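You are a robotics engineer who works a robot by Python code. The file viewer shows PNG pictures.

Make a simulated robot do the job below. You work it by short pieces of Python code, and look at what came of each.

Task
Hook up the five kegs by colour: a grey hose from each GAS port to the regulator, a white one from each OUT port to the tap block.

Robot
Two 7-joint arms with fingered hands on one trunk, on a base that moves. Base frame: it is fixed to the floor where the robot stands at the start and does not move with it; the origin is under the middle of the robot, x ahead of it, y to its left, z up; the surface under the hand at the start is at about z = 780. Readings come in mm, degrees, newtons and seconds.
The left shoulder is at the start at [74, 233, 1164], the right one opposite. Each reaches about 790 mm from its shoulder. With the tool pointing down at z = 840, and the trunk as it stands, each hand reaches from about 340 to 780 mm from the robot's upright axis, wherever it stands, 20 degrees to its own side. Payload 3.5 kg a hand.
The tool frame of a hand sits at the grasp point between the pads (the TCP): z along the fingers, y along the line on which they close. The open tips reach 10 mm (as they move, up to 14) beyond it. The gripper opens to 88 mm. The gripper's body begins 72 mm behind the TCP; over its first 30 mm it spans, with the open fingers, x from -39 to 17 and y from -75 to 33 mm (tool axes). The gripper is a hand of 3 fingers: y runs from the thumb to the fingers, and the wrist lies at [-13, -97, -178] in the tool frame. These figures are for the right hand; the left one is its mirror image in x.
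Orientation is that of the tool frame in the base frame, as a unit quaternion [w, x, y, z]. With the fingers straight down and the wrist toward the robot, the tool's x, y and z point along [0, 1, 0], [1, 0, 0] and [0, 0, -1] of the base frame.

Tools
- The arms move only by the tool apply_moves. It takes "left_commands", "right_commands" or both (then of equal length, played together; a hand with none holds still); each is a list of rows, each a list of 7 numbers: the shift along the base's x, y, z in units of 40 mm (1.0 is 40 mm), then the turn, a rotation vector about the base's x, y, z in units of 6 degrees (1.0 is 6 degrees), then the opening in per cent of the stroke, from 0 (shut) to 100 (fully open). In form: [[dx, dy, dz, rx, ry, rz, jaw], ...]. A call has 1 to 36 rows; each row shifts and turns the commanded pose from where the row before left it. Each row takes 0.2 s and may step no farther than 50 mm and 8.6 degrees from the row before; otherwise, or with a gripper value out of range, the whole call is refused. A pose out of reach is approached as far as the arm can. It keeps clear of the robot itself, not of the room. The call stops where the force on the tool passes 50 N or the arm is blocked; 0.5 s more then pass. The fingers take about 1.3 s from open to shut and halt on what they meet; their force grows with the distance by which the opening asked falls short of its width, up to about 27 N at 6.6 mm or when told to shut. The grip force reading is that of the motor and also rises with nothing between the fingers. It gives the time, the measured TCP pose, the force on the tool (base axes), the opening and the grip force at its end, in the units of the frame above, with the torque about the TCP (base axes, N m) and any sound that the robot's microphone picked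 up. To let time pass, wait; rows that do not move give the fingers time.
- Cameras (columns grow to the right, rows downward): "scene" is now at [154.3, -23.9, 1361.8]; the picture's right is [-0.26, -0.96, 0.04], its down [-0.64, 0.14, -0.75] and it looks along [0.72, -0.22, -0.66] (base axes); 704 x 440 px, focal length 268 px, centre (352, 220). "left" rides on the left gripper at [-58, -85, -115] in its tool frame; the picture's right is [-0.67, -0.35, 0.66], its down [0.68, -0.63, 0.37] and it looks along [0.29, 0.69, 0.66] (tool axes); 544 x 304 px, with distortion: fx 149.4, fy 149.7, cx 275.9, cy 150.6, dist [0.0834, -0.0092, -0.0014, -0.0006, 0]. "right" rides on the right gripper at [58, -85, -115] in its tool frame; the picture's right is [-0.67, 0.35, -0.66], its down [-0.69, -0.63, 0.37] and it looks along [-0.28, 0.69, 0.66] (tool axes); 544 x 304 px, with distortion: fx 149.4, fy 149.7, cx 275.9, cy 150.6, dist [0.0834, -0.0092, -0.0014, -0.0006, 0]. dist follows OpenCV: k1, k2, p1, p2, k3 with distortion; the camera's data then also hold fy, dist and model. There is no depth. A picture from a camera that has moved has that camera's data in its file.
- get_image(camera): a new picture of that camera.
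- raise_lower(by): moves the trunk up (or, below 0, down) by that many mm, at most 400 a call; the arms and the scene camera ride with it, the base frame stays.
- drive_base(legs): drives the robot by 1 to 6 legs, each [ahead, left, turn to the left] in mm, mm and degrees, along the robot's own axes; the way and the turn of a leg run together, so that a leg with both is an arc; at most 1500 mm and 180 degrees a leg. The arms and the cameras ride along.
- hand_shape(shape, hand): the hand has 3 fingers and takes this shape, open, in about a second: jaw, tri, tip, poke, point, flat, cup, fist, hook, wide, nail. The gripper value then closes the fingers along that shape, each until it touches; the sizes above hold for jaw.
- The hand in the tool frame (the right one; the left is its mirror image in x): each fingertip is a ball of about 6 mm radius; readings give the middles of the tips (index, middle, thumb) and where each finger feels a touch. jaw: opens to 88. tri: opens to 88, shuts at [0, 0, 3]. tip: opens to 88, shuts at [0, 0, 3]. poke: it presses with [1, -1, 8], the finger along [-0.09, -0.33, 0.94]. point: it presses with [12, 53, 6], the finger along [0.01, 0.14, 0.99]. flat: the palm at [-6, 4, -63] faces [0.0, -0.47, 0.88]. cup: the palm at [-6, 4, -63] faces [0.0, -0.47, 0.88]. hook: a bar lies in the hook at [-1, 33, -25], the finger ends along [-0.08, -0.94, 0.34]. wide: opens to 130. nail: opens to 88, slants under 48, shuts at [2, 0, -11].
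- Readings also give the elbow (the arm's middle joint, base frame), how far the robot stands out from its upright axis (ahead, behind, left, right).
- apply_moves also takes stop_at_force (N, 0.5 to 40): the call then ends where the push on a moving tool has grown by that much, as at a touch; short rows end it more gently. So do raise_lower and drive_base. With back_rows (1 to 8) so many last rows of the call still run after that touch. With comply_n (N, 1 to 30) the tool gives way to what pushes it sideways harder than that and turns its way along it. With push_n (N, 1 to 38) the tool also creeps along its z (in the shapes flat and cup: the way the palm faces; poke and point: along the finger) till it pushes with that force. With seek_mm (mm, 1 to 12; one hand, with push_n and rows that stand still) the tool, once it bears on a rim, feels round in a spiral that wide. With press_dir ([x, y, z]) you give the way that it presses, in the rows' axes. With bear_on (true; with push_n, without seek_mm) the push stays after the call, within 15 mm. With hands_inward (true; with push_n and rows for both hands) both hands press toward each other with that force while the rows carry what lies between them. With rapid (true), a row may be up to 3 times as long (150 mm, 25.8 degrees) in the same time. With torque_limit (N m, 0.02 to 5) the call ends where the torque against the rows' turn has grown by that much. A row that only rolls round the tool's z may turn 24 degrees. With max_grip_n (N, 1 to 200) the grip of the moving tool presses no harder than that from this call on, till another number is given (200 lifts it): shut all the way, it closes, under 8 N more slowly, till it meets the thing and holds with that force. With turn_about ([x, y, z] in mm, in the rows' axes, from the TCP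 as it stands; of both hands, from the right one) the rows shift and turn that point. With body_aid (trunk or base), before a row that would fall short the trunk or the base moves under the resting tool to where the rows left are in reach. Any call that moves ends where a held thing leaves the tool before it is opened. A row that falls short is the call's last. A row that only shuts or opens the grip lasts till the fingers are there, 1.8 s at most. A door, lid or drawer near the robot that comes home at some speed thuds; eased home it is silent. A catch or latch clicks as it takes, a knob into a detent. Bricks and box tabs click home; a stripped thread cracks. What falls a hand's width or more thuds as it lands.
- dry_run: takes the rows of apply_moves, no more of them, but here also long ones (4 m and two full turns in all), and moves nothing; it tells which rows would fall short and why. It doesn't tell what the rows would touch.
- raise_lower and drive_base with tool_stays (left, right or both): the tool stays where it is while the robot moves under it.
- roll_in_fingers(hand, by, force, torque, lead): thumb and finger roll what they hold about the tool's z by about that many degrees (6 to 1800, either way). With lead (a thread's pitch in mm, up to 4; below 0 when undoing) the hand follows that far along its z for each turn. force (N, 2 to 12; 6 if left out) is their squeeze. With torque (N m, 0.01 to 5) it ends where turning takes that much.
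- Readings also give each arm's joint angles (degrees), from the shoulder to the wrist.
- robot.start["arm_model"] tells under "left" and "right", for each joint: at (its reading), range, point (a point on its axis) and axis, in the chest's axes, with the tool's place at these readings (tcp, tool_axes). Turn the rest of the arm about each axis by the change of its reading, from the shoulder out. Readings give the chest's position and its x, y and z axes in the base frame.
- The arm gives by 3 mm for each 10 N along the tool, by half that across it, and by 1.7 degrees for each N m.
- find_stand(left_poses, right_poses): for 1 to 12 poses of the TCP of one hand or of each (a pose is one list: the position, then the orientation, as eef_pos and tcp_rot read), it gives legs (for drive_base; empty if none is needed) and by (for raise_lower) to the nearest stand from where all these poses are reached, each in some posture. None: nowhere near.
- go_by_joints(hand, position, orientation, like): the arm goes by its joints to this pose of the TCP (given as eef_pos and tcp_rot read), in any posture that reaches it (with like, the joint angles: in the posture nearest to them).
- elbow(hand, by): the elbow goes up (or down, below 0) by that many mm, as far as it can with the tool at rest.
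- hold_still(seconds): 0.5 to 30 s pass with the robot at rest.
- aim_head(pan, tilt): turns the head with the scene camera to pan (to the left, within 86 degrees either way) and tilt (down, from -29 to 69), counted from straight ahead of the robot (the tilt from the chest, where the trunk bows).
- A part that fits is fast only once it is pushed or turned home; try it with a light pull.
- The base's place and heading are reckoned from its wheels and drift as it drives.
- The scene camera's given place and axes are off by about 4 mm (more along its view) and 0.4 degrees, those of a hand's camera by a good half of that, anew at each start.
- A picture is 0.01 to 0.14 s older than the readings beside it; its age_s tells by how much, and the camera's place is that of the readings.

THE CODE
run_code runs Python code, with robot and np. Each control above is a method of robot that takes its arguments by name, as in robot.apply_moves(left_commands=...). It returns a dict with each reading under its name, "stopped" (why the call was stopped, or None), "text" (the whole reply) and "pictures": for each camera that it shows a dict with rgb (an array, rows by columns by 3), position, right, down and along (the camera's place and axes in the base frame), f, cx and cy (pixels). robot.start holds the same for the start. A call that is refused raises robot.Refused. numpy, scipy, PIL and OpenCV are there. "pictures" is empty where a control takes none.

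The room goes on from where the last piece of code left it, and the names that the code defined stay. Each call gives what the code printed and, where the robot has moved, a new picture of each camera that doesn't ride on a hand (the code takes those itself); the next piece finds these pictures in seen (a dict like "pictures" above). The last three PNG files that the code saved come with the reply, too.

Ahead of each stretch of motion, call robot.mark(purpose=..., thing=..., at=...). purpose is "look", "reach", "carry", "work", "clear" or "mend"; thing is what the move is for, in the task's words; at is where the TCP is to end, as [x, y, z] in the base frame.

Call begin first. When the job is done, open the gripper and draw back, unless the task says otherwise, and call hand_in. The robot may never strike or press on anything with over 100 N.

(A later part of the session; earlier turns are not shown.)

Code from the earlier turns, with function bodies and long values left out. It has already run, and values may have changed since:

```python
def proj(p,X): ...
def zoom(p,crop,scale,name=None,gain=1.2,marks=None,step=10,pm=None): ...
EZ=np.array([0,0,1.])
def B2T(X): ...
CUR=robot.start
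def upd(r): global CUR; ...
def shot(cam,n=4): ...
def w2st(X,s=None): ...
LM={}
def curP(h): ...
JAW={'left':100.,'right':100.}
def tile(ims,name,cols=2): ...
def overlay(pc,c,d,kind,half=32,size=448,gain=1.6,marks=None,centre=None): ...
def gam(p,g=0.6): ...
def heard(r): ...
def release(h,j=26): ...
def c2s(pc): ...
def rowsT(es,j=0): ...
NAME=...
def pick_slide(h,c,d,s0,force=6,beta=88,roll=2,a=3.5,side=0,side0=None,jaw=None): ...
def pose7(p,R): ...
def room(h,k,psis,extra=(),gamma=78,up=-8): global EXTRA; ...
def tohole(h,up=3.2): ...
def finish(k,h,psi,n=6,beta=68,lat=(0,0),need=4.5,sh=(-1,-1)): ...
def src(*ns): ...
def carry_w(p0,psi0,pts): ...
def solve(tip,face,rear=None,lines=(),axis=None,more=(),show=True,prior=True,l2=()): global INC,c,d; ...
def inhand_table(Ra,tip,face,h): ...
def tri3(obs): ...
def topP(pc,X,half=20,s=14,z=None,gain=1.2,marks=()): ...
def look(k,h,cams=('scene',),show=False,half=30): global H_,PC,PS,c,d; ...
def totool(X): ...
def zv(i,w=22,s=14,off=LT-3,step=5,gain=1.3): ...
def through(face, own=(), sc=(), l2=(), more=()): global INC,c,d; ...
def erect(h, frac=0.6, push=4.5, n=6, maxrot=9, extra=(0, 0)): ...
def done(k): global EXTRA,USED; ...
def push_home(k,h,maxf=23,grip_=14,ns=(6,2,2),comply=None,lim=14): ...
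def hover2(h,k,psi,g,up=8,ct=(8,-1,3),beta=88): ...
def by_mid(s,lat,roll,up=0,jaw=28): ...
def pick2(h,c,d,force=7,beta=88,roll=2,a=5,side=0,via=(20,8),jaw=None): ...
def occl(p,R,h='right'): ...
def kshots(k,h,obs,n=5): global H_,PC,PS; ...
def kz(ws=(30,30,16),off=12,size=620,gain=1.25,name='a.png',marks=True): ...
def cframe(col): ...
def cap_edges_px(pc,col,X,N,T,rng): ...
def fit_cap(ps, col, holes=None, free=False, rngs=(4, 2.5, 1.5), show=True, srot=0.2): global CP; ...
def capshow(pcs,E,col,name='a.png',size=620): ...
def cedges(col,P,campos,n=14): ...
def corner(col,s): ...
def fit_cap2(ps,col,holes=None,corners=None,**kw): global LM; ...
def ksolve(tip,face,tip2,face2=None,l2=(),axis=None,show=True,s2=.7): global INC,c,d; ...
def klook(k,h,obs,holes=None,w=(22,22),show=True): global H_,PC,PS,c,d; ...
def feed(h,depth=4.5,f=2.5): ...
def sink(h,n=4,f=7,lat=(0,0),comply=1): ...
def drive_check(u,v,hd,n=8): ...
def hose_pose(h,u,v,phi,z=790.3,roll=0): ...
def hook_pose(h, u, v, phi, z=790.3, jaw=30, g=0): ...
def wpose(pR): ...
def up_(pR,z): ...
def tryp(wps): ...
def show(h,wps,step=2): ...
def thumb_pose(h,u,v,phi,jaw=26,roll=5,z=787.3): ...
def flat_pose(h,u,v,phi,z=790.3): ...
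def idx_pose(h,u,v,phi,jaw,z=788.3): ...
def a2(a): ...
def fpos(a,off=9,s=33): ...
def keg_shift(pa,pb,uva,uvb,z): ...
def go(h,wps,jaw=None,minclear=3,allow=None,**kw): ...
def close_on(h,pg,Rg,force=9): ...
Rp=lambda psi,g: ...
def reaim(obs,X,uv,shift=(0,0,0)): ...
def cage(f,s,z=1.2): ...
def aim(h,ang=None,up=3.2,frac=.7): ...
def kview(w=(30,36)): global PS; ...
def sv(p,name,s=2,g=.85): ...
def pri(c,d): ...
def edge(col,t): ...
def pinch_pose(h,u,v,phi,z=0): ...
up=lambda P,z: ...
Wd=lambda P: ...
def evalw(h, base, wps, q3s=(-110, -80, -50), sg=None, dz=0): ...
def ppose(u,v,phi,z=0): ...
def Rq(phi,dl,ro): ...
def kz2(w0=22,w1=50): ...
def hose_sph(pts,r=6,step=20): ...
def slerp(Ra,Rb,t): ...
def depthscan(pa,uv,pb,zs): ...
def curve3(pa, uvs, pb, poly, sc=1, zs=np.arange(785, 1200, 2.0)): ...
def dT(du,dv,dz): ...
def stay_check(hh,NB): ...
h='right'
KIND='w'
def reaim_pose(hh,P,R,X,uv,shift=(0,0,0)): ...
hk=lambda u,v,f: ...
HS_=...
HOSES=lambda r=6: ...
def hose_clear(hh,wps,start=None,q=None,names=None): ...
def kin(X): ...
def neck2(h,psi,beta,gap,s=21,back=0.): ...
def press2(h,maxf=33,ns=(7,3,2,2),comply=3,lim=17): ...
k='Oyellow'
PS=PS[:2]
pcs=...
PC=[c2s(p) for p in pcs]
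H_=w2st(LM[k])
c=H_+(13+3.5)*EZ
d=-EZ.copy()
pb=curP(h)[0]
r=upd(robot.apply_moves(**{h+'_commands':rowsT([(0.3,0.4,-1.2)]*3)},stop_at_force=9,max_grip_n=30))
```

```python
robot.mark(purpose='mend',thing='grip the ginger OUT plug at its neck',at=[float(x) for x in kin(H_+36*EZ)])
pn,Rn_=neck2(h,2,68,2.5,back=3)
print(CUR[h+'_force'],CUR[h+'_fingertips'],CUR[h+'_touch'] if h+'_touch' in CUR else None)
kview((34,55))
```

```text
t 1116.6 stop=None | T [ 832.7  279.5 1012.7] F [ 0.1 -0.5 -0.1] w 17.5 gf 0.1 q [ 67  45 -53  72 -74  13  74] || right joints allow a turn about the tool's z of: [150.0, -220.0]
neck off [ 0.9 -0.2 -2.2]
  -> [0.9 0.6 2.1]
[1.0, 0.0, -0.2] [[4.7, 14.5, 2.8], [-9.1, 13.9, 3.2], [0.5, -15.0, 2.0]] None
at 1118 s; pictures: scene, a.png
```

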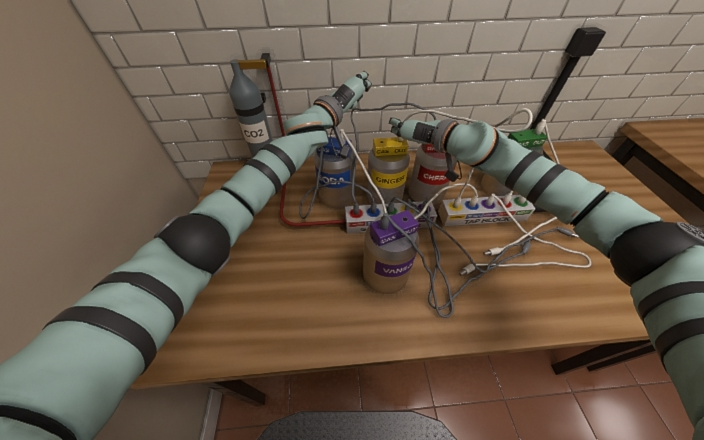

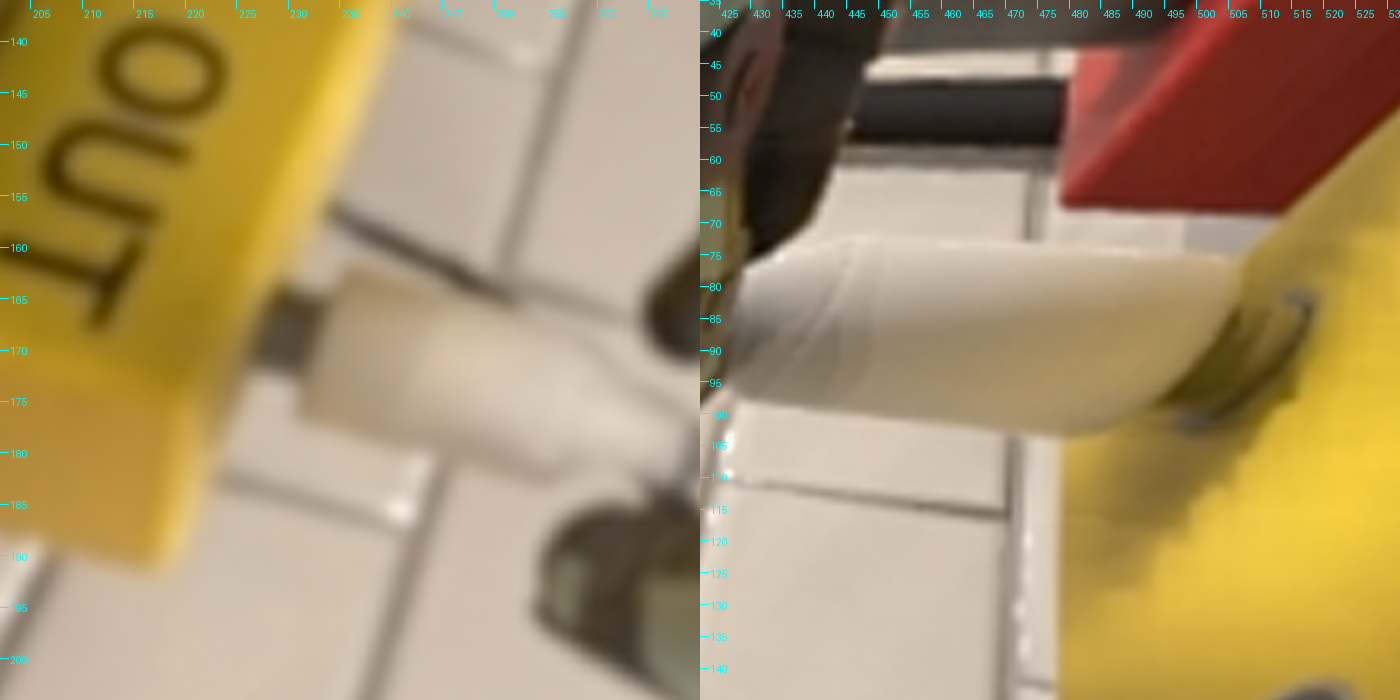

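```python
kshots(k,h,'left',5); PS=PS[:2]
pcs,E=fit_cap2(PS,'yellow',holes={1:{'Gyellow':(514.5,151.5),'Oyellow':(508,91.5)}},corners={0:{'BR':(217.5,191.5)}})
PC=[c2s(p) for p in pcs]; H_=w2st(LM[k])
for p in PC: print([proj(p,H_+z*EZ)[0].round(1) for z in (0,13,25,37,50)])
c=H_+(13+4.5)*EZ; d=-EZ.copy()
pp,RR=curP(h); tips=[pp+RR@np.array(t) for t in CUR[h+'_fingertips']]
top=kin(c-21*d); print('tips rel neck',[B2T(t-top).round(1) for t in tips])
tile([overlay(gam(p,.8),c,d,KIND,size=800,marks=[H_],centre=c-10*d,gain=1.2,half=36) for p in PC[:2]],'a.png',2)
```

```text
right 11 shift [-1.   0.2 -1.3] [0.04 0.02 0.01]
left 18 shift [ 2.7 -3.5  0.1] [0.02 0.46 0.1 ]
[40.97 19.22 30.   -1.07 -0.16]
[array([226.8, 168.3]), array([239.6, 172.2]), array([251. , 175.6]), array([262., 179.]), array([273.5, 182.5])]
[array([507.7,  91.4]), array([472.9,  88.5]), array([445. ,  86.1]), array([420.5,  84. ]), array([397.2,  82. ])]
tips rel neck [array([-5.1, 14.5,  2.4]), array([ 0.2, 10.4, 14.4]), array([ -6.4, -15.1,  -0.9])]
at 1118 s; pictures: a.png
```

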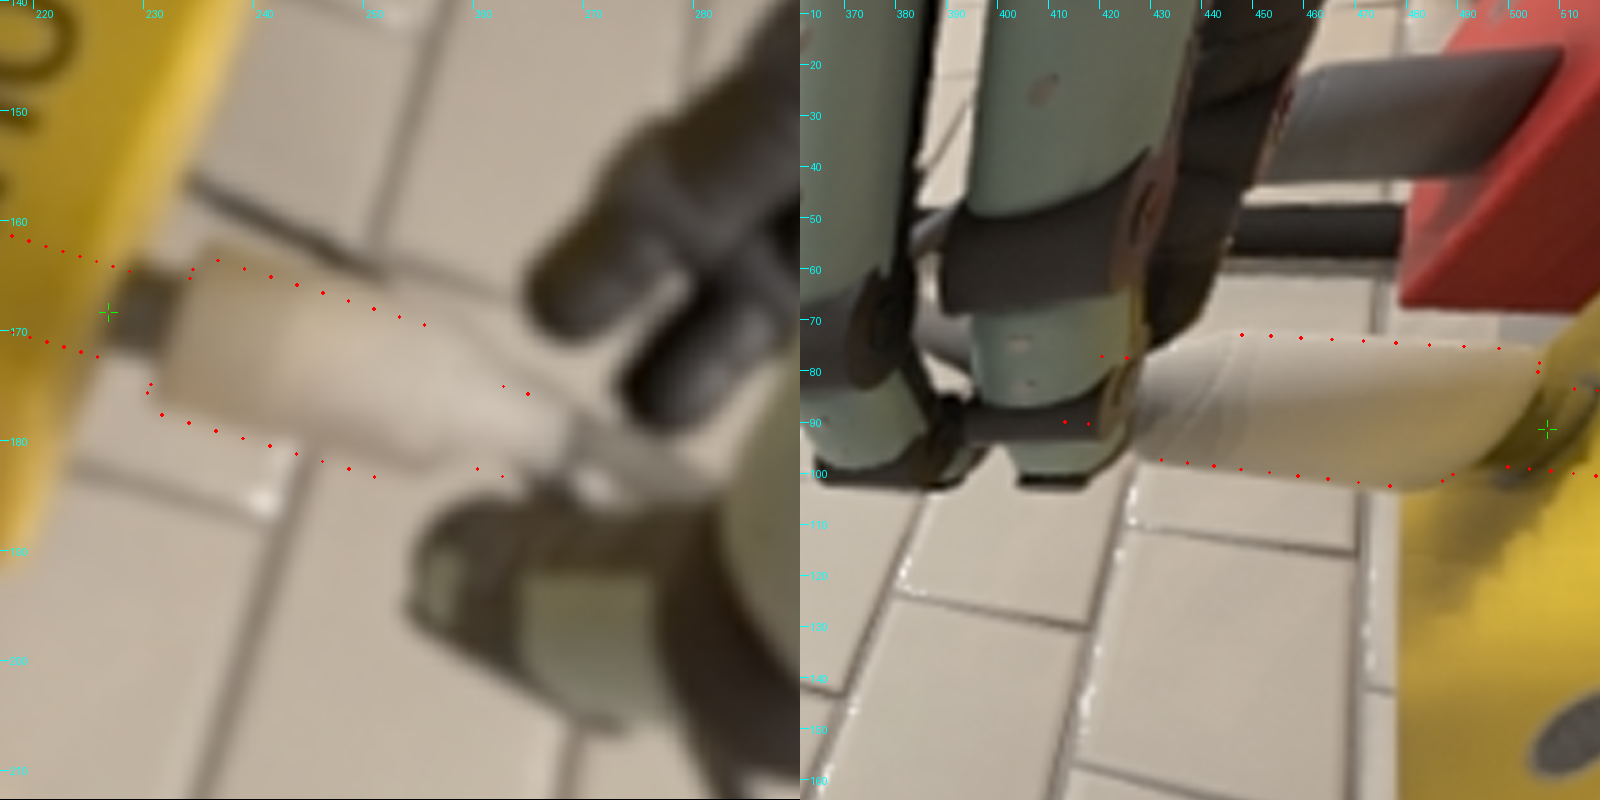

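```python
r=upd(robot.apply_moves(**{h+'_commands':[[0,0,-1/40,0,0,0,8],[0,0,0,0,0,0,0]]},max_grip_n=19)); JAW[h]=0
print(B2T(r[h+'_force']).round(1),r[h+'_ft_torque'],r[h+'_fingertips'],r[h+'_touch'])
kview((30,55))
```

```text
[-0.1 -0.5  0.5] [-0.03, 0.01, -0.01] [[4.8, 8.0, 2.6], [-10.2, 8.5, 1.8], [-1.5, -7.8, 1.4]] [[5.3, 3.8, 3.2], None, [2.4, -5.2, 3.1]]
at 1122 s; pictures: scene, a.png
```

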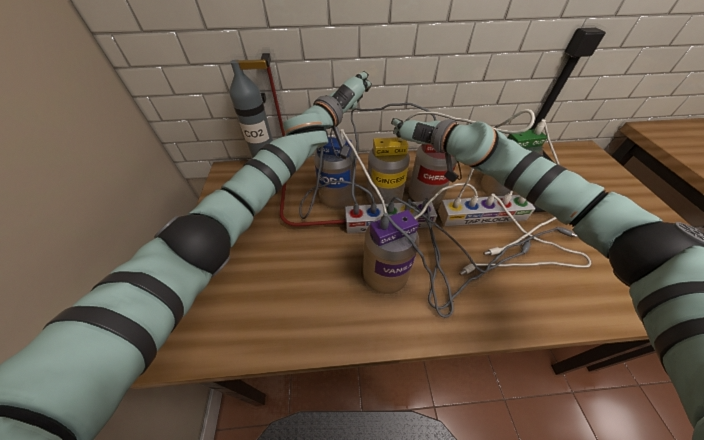

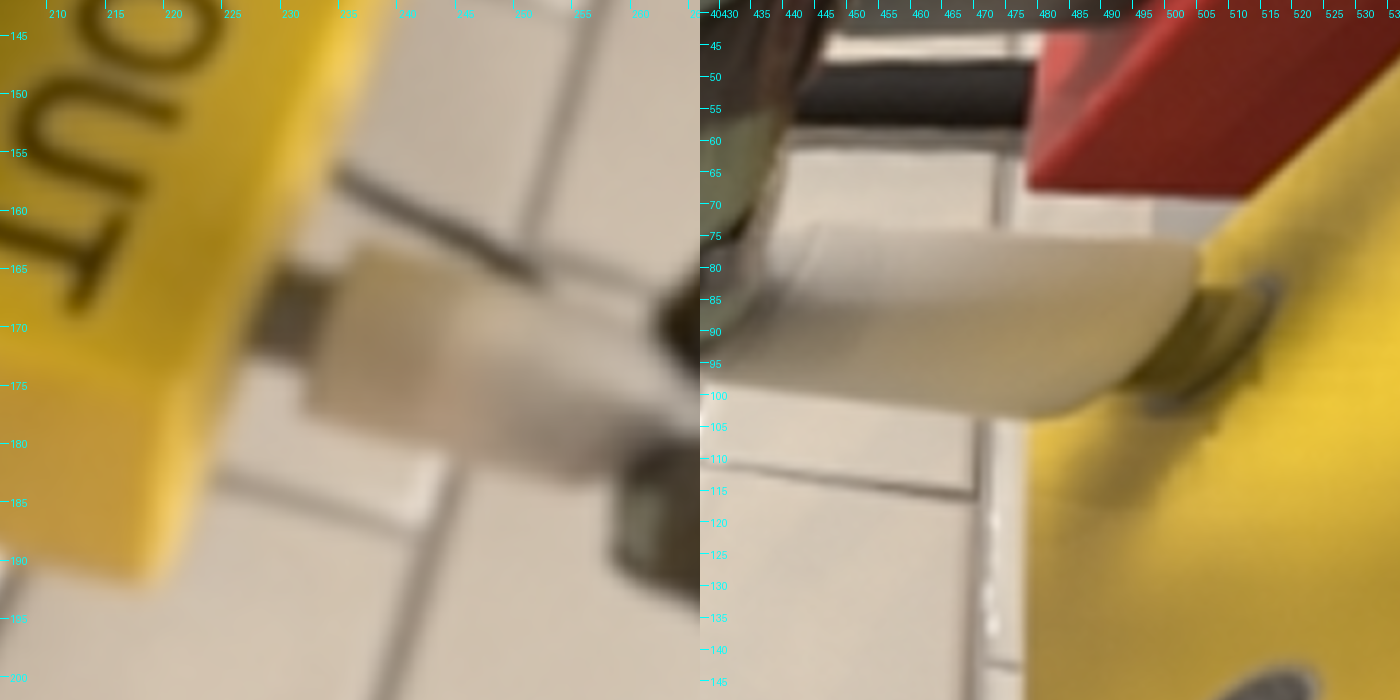

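```python
robot.mark(purpose='work',thing='press the plug home in the port '+NAME[k],at=[float(x) for x in curP(h)[0]-8*EZ])
ok=press2(h,comply=1.5); print(ok)
if ok: done(k)
kview((30,55))
```

```text
False F [-2.8 -0.4 10.7] moved [-2.4  0.3 -8.1] ['heard: snap'] [[5.0, 6.9, 4.3], [-9.8, 7.4, 3.9], [-2.1, -7.0, 2.3]]
True
at 1123 s; pictures: scene, a.png
```

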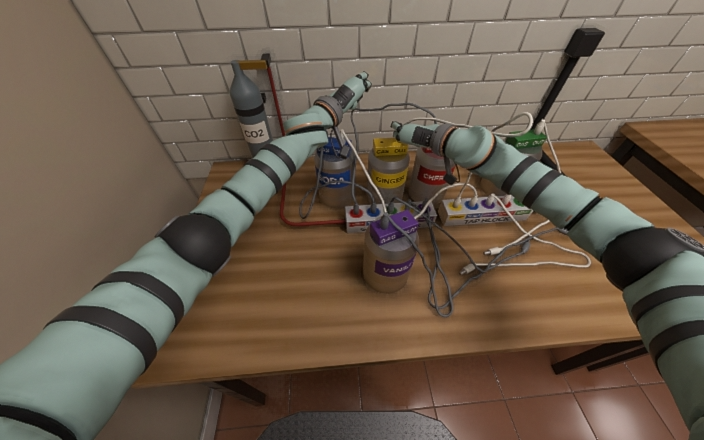

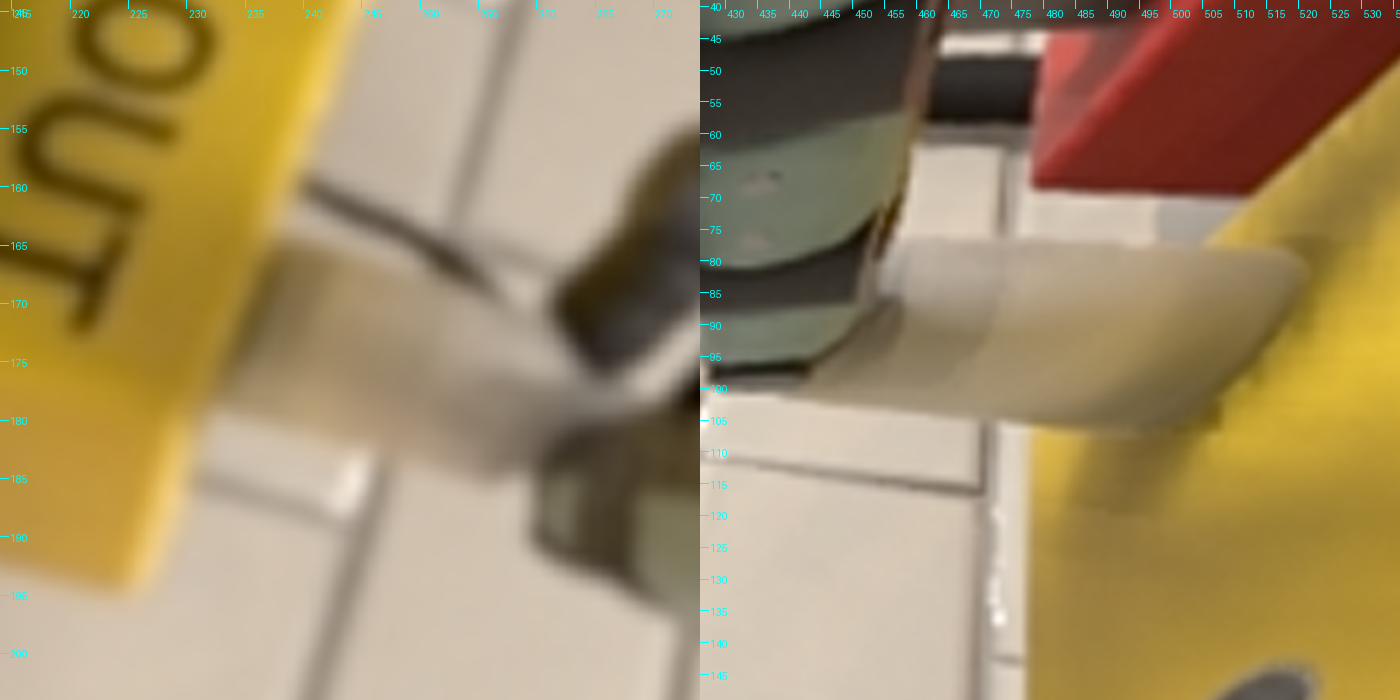

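```python
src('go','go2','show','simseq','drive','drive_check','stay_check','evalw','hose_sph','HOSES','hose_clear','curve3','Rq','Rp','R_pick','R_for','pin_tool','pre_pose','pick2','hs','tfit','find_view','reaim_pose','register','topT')
print(HS_.keys())
p=shot('scene',6); zoom(gam(p,.85),(330,70,610,330),5,step=20).save('a.png'); sv(shot('left',4),'b.png',2); sv(shot('right',4),'c.png',2)
```

```text
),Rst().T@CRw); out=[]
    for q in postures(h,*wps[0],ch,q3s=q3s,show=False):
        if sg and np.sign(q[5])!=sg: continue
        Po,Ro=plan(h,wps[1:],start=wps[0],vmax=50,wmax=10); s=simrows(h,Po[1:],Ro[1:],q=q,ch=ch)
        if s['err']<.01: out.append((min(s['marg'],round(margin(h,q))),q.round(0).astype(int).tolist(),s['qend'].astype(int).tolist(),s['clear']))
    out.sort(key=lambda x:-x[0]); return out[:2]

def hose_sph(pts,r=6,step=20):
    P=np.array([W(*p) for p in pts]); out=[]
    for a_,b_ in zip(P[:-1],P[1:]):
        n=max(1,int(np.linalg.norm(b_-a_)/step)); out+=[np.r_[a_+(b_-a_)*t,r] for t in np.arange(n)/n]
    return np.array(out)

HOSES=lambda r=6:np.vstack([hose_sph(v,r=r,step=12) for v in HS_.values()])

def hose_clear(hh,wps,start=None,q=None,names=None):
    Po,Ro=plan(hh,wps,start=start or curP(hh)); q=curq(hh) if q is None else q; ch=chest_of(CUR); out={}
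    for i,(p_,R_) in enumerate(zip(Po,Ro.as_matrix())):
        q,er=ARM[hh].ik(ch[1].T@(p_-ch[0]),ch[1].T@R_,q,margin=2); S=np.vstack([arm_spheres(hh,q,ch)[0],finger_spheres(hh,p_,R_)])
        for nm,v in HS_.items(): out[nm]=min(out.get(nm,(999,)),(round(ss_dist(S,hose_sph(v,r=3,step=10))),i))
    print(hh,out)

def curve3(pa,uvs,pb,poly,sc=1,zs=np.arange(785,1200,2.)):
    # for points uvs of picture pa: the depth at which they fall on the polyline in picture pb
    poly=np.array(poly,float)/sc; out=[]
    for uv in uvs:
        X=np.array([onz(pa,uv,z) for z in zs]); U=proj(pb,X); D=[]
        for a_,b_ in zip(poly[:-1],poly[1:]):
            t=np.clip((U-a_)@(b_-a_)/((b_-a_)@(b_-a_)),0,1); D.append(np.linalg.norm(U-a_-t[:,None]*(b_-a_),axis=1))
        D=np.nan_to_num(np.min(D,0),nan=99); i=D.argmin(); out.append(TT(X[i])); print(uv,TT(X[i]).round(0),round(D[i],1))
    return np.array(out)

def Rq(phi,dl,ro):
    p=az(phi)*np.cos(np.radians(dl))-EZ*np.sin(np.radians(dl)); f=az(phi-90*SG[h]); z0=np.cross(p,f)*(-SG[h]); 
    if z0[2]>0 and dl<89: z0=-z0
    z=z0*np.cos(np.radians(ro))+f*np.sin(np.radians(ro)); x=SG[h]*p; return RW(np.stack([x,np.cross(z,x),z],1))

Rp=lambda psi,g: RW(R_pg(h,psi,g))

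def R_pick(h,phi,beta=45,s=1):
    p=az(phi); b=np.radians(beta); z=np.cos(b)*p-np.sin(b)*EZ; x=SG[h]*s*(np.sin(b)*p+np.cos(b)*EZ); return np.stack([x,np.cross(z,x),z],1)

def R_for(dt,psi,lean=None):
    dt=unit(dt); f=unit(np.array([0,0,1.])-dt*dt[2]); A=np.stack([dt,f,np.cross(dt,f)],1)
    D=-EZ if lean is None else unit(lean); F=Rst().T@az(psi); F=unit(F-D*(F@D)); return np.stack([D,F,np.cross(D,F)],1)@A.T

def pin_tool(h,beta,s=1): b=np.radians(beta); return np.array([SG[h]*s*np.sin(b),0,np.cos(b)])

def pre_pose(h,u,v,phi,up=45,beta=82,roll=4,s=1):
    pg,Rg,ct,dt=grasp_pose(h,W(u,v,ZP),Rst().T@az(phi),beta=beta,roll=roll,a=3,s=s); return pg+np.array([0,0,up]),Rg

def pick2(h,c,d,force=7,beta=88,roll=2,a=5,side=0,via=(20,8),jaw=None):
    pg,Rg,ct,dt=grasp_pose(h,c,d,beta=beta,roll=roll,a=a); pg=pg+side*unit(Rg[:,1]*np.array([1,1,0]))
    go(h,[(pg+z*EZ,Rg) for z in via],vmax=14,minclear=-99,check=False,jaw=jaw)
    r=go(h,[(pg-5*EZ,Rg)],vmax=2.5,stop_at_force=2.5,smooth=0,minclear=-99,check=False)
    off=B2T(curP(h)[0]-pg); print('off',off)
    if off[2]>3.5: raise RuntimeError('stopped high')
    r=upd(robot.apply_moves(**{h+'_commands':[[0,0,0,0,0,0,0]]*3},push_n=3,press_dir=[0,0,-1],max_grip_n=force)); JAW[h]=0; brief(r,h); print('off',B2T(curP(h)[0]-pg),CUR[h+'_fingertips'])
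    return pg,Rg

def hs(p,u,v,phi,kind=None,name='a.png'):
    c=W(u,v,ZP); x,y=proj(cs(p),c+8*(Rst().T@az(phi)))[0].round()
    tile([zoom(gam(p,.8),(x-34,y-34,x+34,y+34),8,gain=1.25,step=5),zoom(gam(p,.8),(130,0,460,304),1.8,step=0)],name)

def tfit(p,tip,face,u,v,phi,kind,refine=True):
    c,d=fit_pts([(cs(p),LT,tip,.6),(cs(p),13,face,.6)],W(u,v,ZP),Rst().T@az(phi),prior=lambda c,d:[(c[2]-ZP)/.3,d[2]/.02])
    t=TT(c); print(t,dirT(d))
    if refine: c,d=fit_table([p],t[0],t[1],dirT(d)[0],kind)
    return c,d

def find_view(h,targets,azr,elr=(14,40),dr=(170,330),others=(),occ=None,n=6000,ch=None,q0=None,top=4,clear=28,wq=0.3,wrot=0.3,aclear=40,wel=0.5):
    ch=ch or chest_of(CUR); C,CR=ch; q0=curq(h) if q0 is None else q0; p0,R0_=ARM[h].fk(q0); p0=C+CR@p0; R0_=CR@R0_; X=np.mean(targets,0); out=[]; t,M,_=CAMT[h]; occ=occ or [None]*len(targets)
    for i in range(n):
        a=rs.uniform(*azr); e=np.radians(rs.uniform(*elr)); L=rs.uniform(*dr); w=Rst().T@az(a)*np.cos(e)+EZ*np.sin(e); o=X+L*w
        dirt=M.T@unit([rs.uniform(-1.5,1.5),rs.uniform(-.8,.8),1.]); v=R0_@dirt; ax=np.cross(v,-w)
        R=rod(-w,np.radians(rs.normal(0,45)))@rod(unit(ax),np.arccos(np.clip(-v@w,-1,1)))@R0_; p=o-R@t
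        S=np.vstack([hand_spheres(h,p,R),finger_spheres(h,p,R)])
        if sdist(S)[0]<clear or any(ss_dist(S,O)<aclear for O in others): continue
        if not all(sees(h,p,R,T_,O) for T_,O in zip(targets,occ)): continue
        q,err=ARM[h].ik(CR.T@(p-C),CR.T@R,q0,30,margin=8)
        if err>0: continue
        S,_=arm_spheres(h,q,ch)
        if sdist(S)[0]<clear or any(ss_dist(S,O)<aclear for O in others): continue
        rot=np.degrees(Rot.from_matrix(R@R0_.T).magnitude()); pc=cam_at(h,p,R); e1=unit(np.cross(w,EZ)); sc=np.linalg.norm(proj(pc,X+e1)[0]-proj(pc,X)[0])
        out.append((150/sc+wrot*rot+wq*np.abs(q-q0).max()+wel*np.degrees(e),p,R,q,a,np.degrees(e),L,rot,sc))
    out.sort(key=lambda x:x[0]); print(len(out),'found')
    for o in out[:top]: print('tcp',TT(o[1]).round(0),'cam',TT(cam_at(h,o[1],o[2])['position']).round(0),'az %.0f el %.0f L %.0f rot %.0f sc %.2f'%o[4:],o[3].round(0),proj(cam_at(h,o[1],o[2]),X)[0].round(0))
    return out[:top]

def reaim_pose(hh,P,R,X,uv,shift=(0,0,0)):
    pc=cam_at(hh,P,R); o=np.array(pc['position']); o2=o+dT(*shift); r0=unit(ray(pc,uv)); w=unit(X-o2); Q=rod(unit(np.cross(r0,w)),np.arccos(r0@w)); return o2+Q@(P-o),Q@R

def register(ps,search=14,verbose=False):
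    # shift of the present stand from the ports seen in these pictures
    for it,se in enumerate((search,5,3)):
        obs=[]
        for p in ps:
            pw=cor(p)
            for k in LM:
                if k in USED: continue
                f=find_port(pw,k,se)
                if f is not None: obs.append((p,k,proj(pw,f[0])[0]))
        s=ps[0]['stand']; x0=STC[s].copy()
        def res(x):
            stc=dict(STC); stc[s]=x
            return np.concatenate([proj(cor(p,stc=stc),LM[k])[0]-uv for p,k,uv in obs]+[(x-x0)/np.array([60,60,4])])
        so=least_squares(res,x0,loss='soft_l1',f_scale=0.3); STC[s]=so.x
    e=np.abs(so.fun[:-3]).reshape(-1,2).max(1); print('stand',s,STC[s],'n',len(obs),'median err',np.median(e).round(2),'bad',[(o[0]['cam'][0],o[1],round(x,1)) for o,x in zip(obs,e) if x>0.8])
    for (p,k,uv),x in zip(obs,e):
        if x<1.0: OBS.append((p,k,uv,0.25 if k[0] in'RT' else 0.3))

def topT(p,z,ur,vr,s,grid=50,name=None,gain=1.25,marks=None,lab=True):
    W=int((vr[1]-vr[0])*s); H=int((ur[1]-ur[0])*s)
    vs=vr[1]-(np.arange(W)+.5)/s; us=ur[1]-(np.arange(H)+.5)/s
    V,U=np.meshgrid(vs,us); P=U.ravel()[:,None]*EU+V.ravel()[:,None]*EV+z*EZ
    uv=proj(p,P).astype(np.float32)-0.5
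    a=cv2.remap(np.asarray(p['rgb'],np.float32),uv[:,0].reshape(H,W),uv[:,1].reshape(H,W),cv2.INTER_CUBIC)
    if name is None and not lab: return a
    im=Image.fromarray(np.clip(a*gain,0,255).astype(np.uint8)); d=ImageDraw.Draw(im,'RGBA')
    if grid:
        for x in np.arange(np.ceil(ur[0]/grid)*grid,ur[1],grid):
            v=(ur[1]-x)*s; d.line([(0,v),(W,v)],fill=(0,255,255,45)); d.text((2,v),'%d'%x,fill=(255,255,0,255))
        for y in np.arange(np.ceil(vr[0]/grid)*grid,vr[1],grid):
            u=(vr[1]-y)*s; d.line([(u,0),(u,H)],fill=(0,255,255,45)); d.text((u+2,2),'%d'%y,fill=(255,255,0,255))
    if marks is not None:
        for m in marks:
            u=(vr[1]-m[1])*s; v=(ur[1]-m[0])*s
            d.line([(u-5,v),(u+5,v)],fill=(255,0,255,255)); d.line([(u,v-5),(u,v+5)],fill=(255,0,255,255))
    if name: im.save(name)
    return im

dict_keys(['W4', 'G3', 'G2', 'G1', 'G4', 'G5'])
at 1123 s; pictures: a.png, b.png, c.png
```

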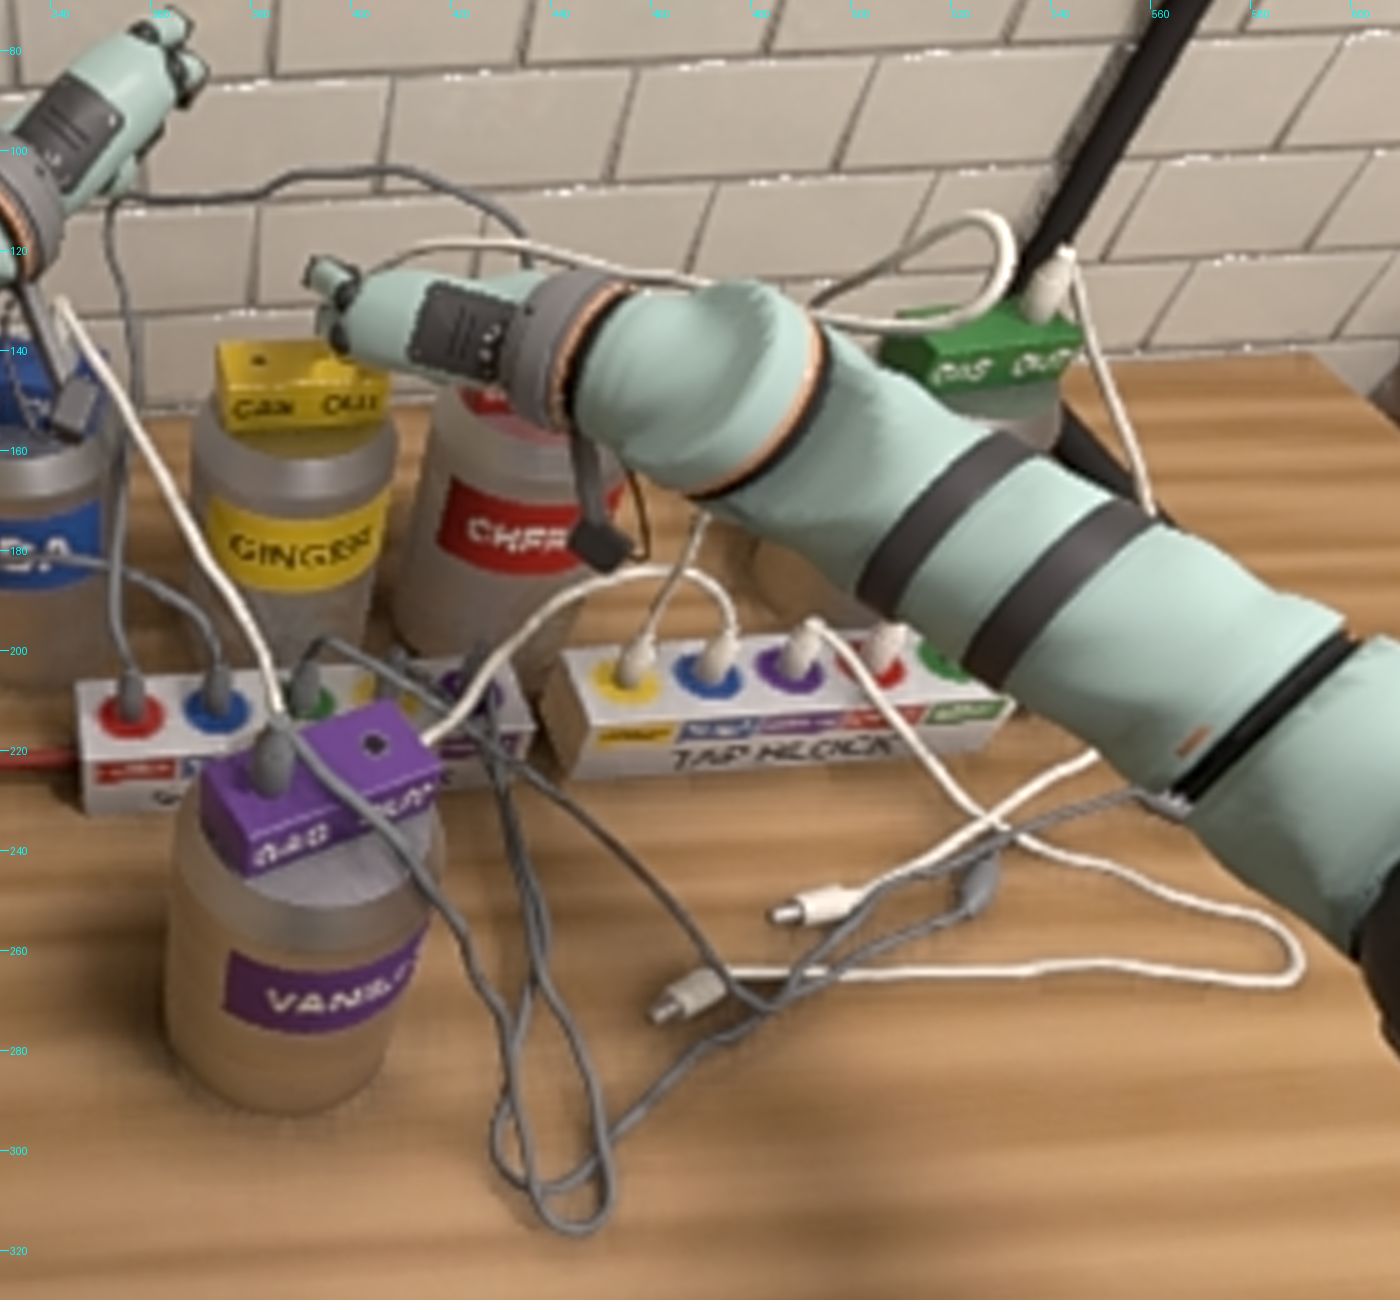

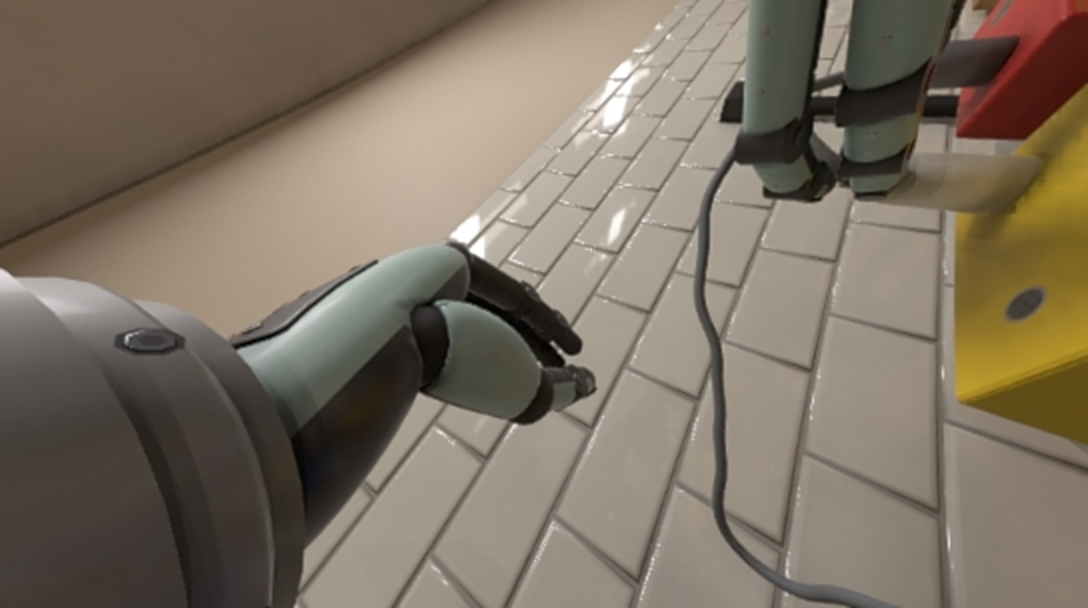

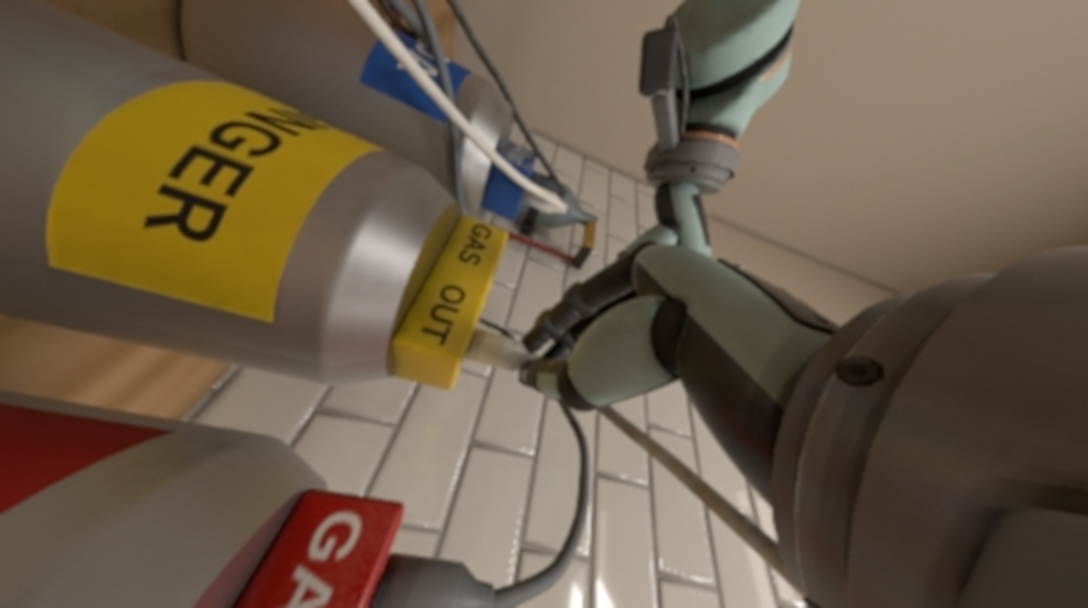

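```python
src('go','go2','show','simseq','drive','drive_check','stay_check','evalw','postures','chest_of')
for kk,v in HS_.items(): print(kk,np.array(v).round(0).astype(int).tolist())
```

```text
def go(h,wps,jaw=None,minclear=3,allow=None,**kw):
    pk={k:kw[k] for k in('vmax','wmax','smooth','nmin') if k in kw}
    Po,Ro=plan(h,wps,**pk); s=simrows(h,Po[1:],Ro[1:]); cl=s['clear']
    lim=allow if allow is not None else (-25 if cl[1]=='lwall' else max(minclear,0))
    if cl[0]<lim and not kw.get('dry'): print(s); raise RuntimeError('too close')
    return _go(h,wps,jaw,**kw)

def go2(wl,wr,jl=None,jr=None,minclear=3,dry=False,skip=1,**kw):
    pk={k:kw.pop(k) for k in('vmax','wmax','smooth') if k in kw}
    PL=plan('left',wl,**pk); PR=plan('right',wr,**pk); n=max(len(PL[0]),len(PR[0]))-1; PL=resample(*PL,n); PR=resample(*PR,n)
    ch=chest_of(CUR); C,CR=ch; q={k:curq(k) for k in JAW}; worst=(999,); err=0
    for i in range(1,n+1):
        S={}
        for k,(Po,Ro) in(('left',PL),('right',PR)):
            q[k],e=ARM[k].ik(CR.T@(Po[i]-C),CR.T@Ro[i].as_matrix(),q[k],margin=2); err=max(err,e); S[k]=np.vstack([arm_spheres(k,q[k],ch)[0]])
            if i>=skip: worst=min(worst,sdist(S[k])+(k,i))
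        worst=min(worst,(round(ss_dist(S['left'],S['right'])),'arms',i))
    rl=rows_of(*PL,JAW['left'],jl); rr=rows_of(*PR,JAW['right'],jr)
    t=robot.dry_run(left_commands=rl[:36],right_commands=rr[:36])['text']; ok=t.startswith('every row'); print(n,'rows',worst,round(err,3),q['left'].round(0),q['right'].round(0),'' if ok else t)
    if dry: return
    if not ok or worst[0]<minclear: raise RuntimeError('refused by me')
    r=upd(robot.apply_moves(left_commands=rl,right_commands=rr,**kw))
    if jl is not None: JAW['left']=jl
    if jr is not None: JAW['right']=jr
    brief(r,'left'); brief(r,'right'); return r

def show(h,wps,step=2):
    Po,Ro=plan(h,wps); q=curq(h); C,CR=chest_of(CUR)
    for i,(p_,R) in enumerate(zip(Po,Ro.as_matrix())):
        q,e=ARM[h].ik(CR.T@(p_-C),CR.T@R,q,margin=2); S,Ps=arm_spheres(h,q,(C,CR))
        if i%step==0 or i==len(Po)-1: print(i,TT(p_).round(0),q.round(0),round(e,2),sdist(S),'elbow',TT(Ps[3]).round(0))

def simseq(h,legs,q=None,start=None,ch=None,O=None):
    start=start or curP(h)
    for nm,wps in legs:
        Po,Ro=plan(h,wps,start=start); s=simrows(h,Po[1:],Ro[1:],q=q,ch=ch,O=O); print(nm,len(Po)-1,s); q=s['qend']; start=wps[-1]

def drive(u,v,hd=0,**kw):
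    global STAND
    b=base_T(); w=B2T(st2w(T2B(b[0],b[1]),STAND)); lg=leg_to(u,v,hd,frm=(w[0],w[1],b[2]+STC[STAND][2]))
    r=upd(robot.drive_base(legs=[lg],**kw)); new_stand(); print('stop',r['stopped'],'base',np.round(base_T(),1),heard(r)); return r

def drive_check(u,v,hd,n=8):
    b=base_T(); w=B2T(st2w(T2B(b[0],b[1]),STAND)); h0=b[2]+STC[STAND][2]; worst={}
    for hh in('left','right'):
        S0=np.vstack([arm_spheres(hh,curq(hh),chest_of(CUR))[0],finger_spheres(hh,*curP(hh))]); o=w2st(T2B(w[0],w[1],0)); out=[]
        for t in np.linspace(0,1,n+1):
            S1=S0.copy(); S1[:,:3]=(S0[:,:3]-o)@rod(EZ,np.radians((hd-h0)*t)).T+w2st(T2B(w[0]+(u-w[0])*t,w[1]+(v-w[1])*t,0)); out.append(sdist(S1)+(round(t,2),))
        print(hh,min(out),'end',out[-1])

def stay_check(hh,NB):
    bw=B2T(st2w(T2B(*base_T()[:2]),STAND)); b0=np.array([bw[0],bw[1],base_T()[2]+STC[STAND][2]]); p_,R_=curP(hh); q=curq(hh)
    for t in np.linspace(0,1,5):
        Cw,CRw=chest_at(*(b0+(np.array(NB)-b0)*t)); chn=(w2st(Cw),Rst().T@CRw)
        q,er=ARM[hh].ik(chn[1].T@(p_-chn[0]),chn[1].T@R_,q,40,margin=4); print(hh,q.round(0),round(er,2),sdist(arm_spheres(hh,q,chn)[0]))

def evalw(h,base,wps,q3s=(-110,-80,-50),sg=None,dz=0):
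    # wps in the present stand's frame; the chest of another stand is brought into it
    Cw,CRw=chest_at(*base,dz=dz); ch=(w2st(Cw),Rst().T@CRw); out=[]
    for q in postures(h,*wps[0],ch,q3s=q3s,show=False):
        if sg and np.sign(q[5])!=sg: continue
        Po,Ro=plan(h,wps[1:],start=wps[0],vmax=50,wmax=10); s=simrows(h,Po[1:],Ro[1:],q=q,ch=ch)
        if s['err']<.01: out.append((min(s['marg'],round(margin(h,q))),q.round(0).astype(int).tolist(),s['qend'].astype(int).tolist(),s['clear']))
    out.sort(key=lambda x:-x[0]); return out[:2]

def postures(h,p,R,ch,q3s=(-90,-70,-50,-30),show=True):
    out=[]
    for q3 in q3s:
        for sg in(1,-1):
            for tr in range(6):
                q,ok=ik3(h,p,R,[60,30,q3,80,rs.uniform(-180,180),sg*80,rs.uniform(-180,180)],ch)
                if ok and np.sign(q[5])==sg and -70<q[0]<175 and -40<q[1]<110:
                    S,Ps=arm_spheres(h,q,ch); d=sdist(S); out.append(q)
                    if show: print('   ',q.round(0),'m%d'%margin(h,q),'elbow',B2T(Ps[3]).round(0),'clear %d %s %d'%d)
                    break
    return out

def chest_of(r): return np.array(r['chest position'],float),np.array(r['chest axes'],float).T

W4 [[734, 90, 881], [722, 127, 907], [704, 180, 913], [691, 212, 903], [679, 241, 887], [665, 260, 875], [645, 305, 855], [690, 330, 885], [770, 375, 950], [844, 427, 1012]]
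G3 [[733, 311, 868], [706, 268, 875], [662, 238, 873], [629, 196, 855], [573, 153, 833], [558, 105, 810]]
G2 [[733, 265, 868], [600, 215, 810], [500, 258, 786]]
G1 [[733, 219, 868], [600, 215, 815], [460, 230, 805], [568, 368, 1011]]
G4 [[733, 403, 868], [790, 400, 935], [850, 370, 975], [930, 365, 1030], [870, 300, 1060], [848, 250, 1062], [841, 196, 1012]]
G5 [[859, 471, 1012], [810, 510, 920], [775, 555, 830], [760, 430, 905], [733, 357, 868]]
at 1123 s; pictures: none, as the robot has not moved
```

```python
pp,RR=curP(h); w1=(pp+dT(-35,0,12),RR); w2=(pp+dT(-130,-10,40),Rp(4,58))
robot.mark(purpose='clear',thing='let go of the ginger OUT plug',at=[float(x) for x in w2[0]])
show(h,[w1,w2],step=1); hose_clear(h,[w1,w2])
release(h,27); go(h,[w1,w2],vmax=26)
PA=[shot('scene',6),shot('right',5),shot('left',5)]
zoom(gam(PA[0],.85),(330,70,610,330),5,step=20).save('a.png'); sv(PA[1],'b.png',2); sv(PA[2],'c.png',2)
```

```text
0 [ 831.  281. 1007.] [ 66.  43. -51.  70. -74.  14.  70.] 0.0 (20, 'post15', 0) elbow [ 401.   61. 1064.]
1 [ 819.  281. 1011.] [ 67.  47. -55.  75. -75.  10.  78.] 0.0 (29, 'post15', 0) elbow [ 396.   48. 1075.]
2 [ 792.  280. 1020.] [ 78.  57. -77.  85. -74.  -4.  99.] 0.0 (51, 'yellow', 0) elbow [ 392.   23. 1138.]
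3 [ 761.  277. 1029.] [ 88.  63. -88.  93. -66.  -4.  97.] 0.0 (74, 'yellow', 0) elbow [ 380.   10. 1185.]
4 [ 732.  274. 1038.] [ 95.  68. -95.  99. -64.  -0.  95.] 0.0 (101, 'yellow', 0) elbow [ 367.    2. 1219.]
5 [ 709.  272. 1044.] [100.  71. -99. 103. -65.   4.  95.] 0.0 (95, 'purple', 1) elbow [ 355.   -3. 1239.]
6 [ 701.  271. 1047.] [ 102.   72. -100.  105.  -65.    6.   94.] 0.0 (94, 'purple', 1) elbow [ 350.   -5. 1245.]
right {'W4': (43, 0), 'G3': (87, 0), 'G2': (106, 0), 'G1': (93, 0), 'G4': (42, 0), 'G5': (149, 0)}
t 1126.9 stop=None | T [ 701.   269.2 1045.2] F [-0.2  0.8 -0.8] w 23.8 gf 0.0 q [ 105   72 -104  106  -60    3   91] || right joints allow a turn about the tool's z of: [210.0, -210.0]
at 1127 s; pictures: scene, a.png, b.png, c.png
```

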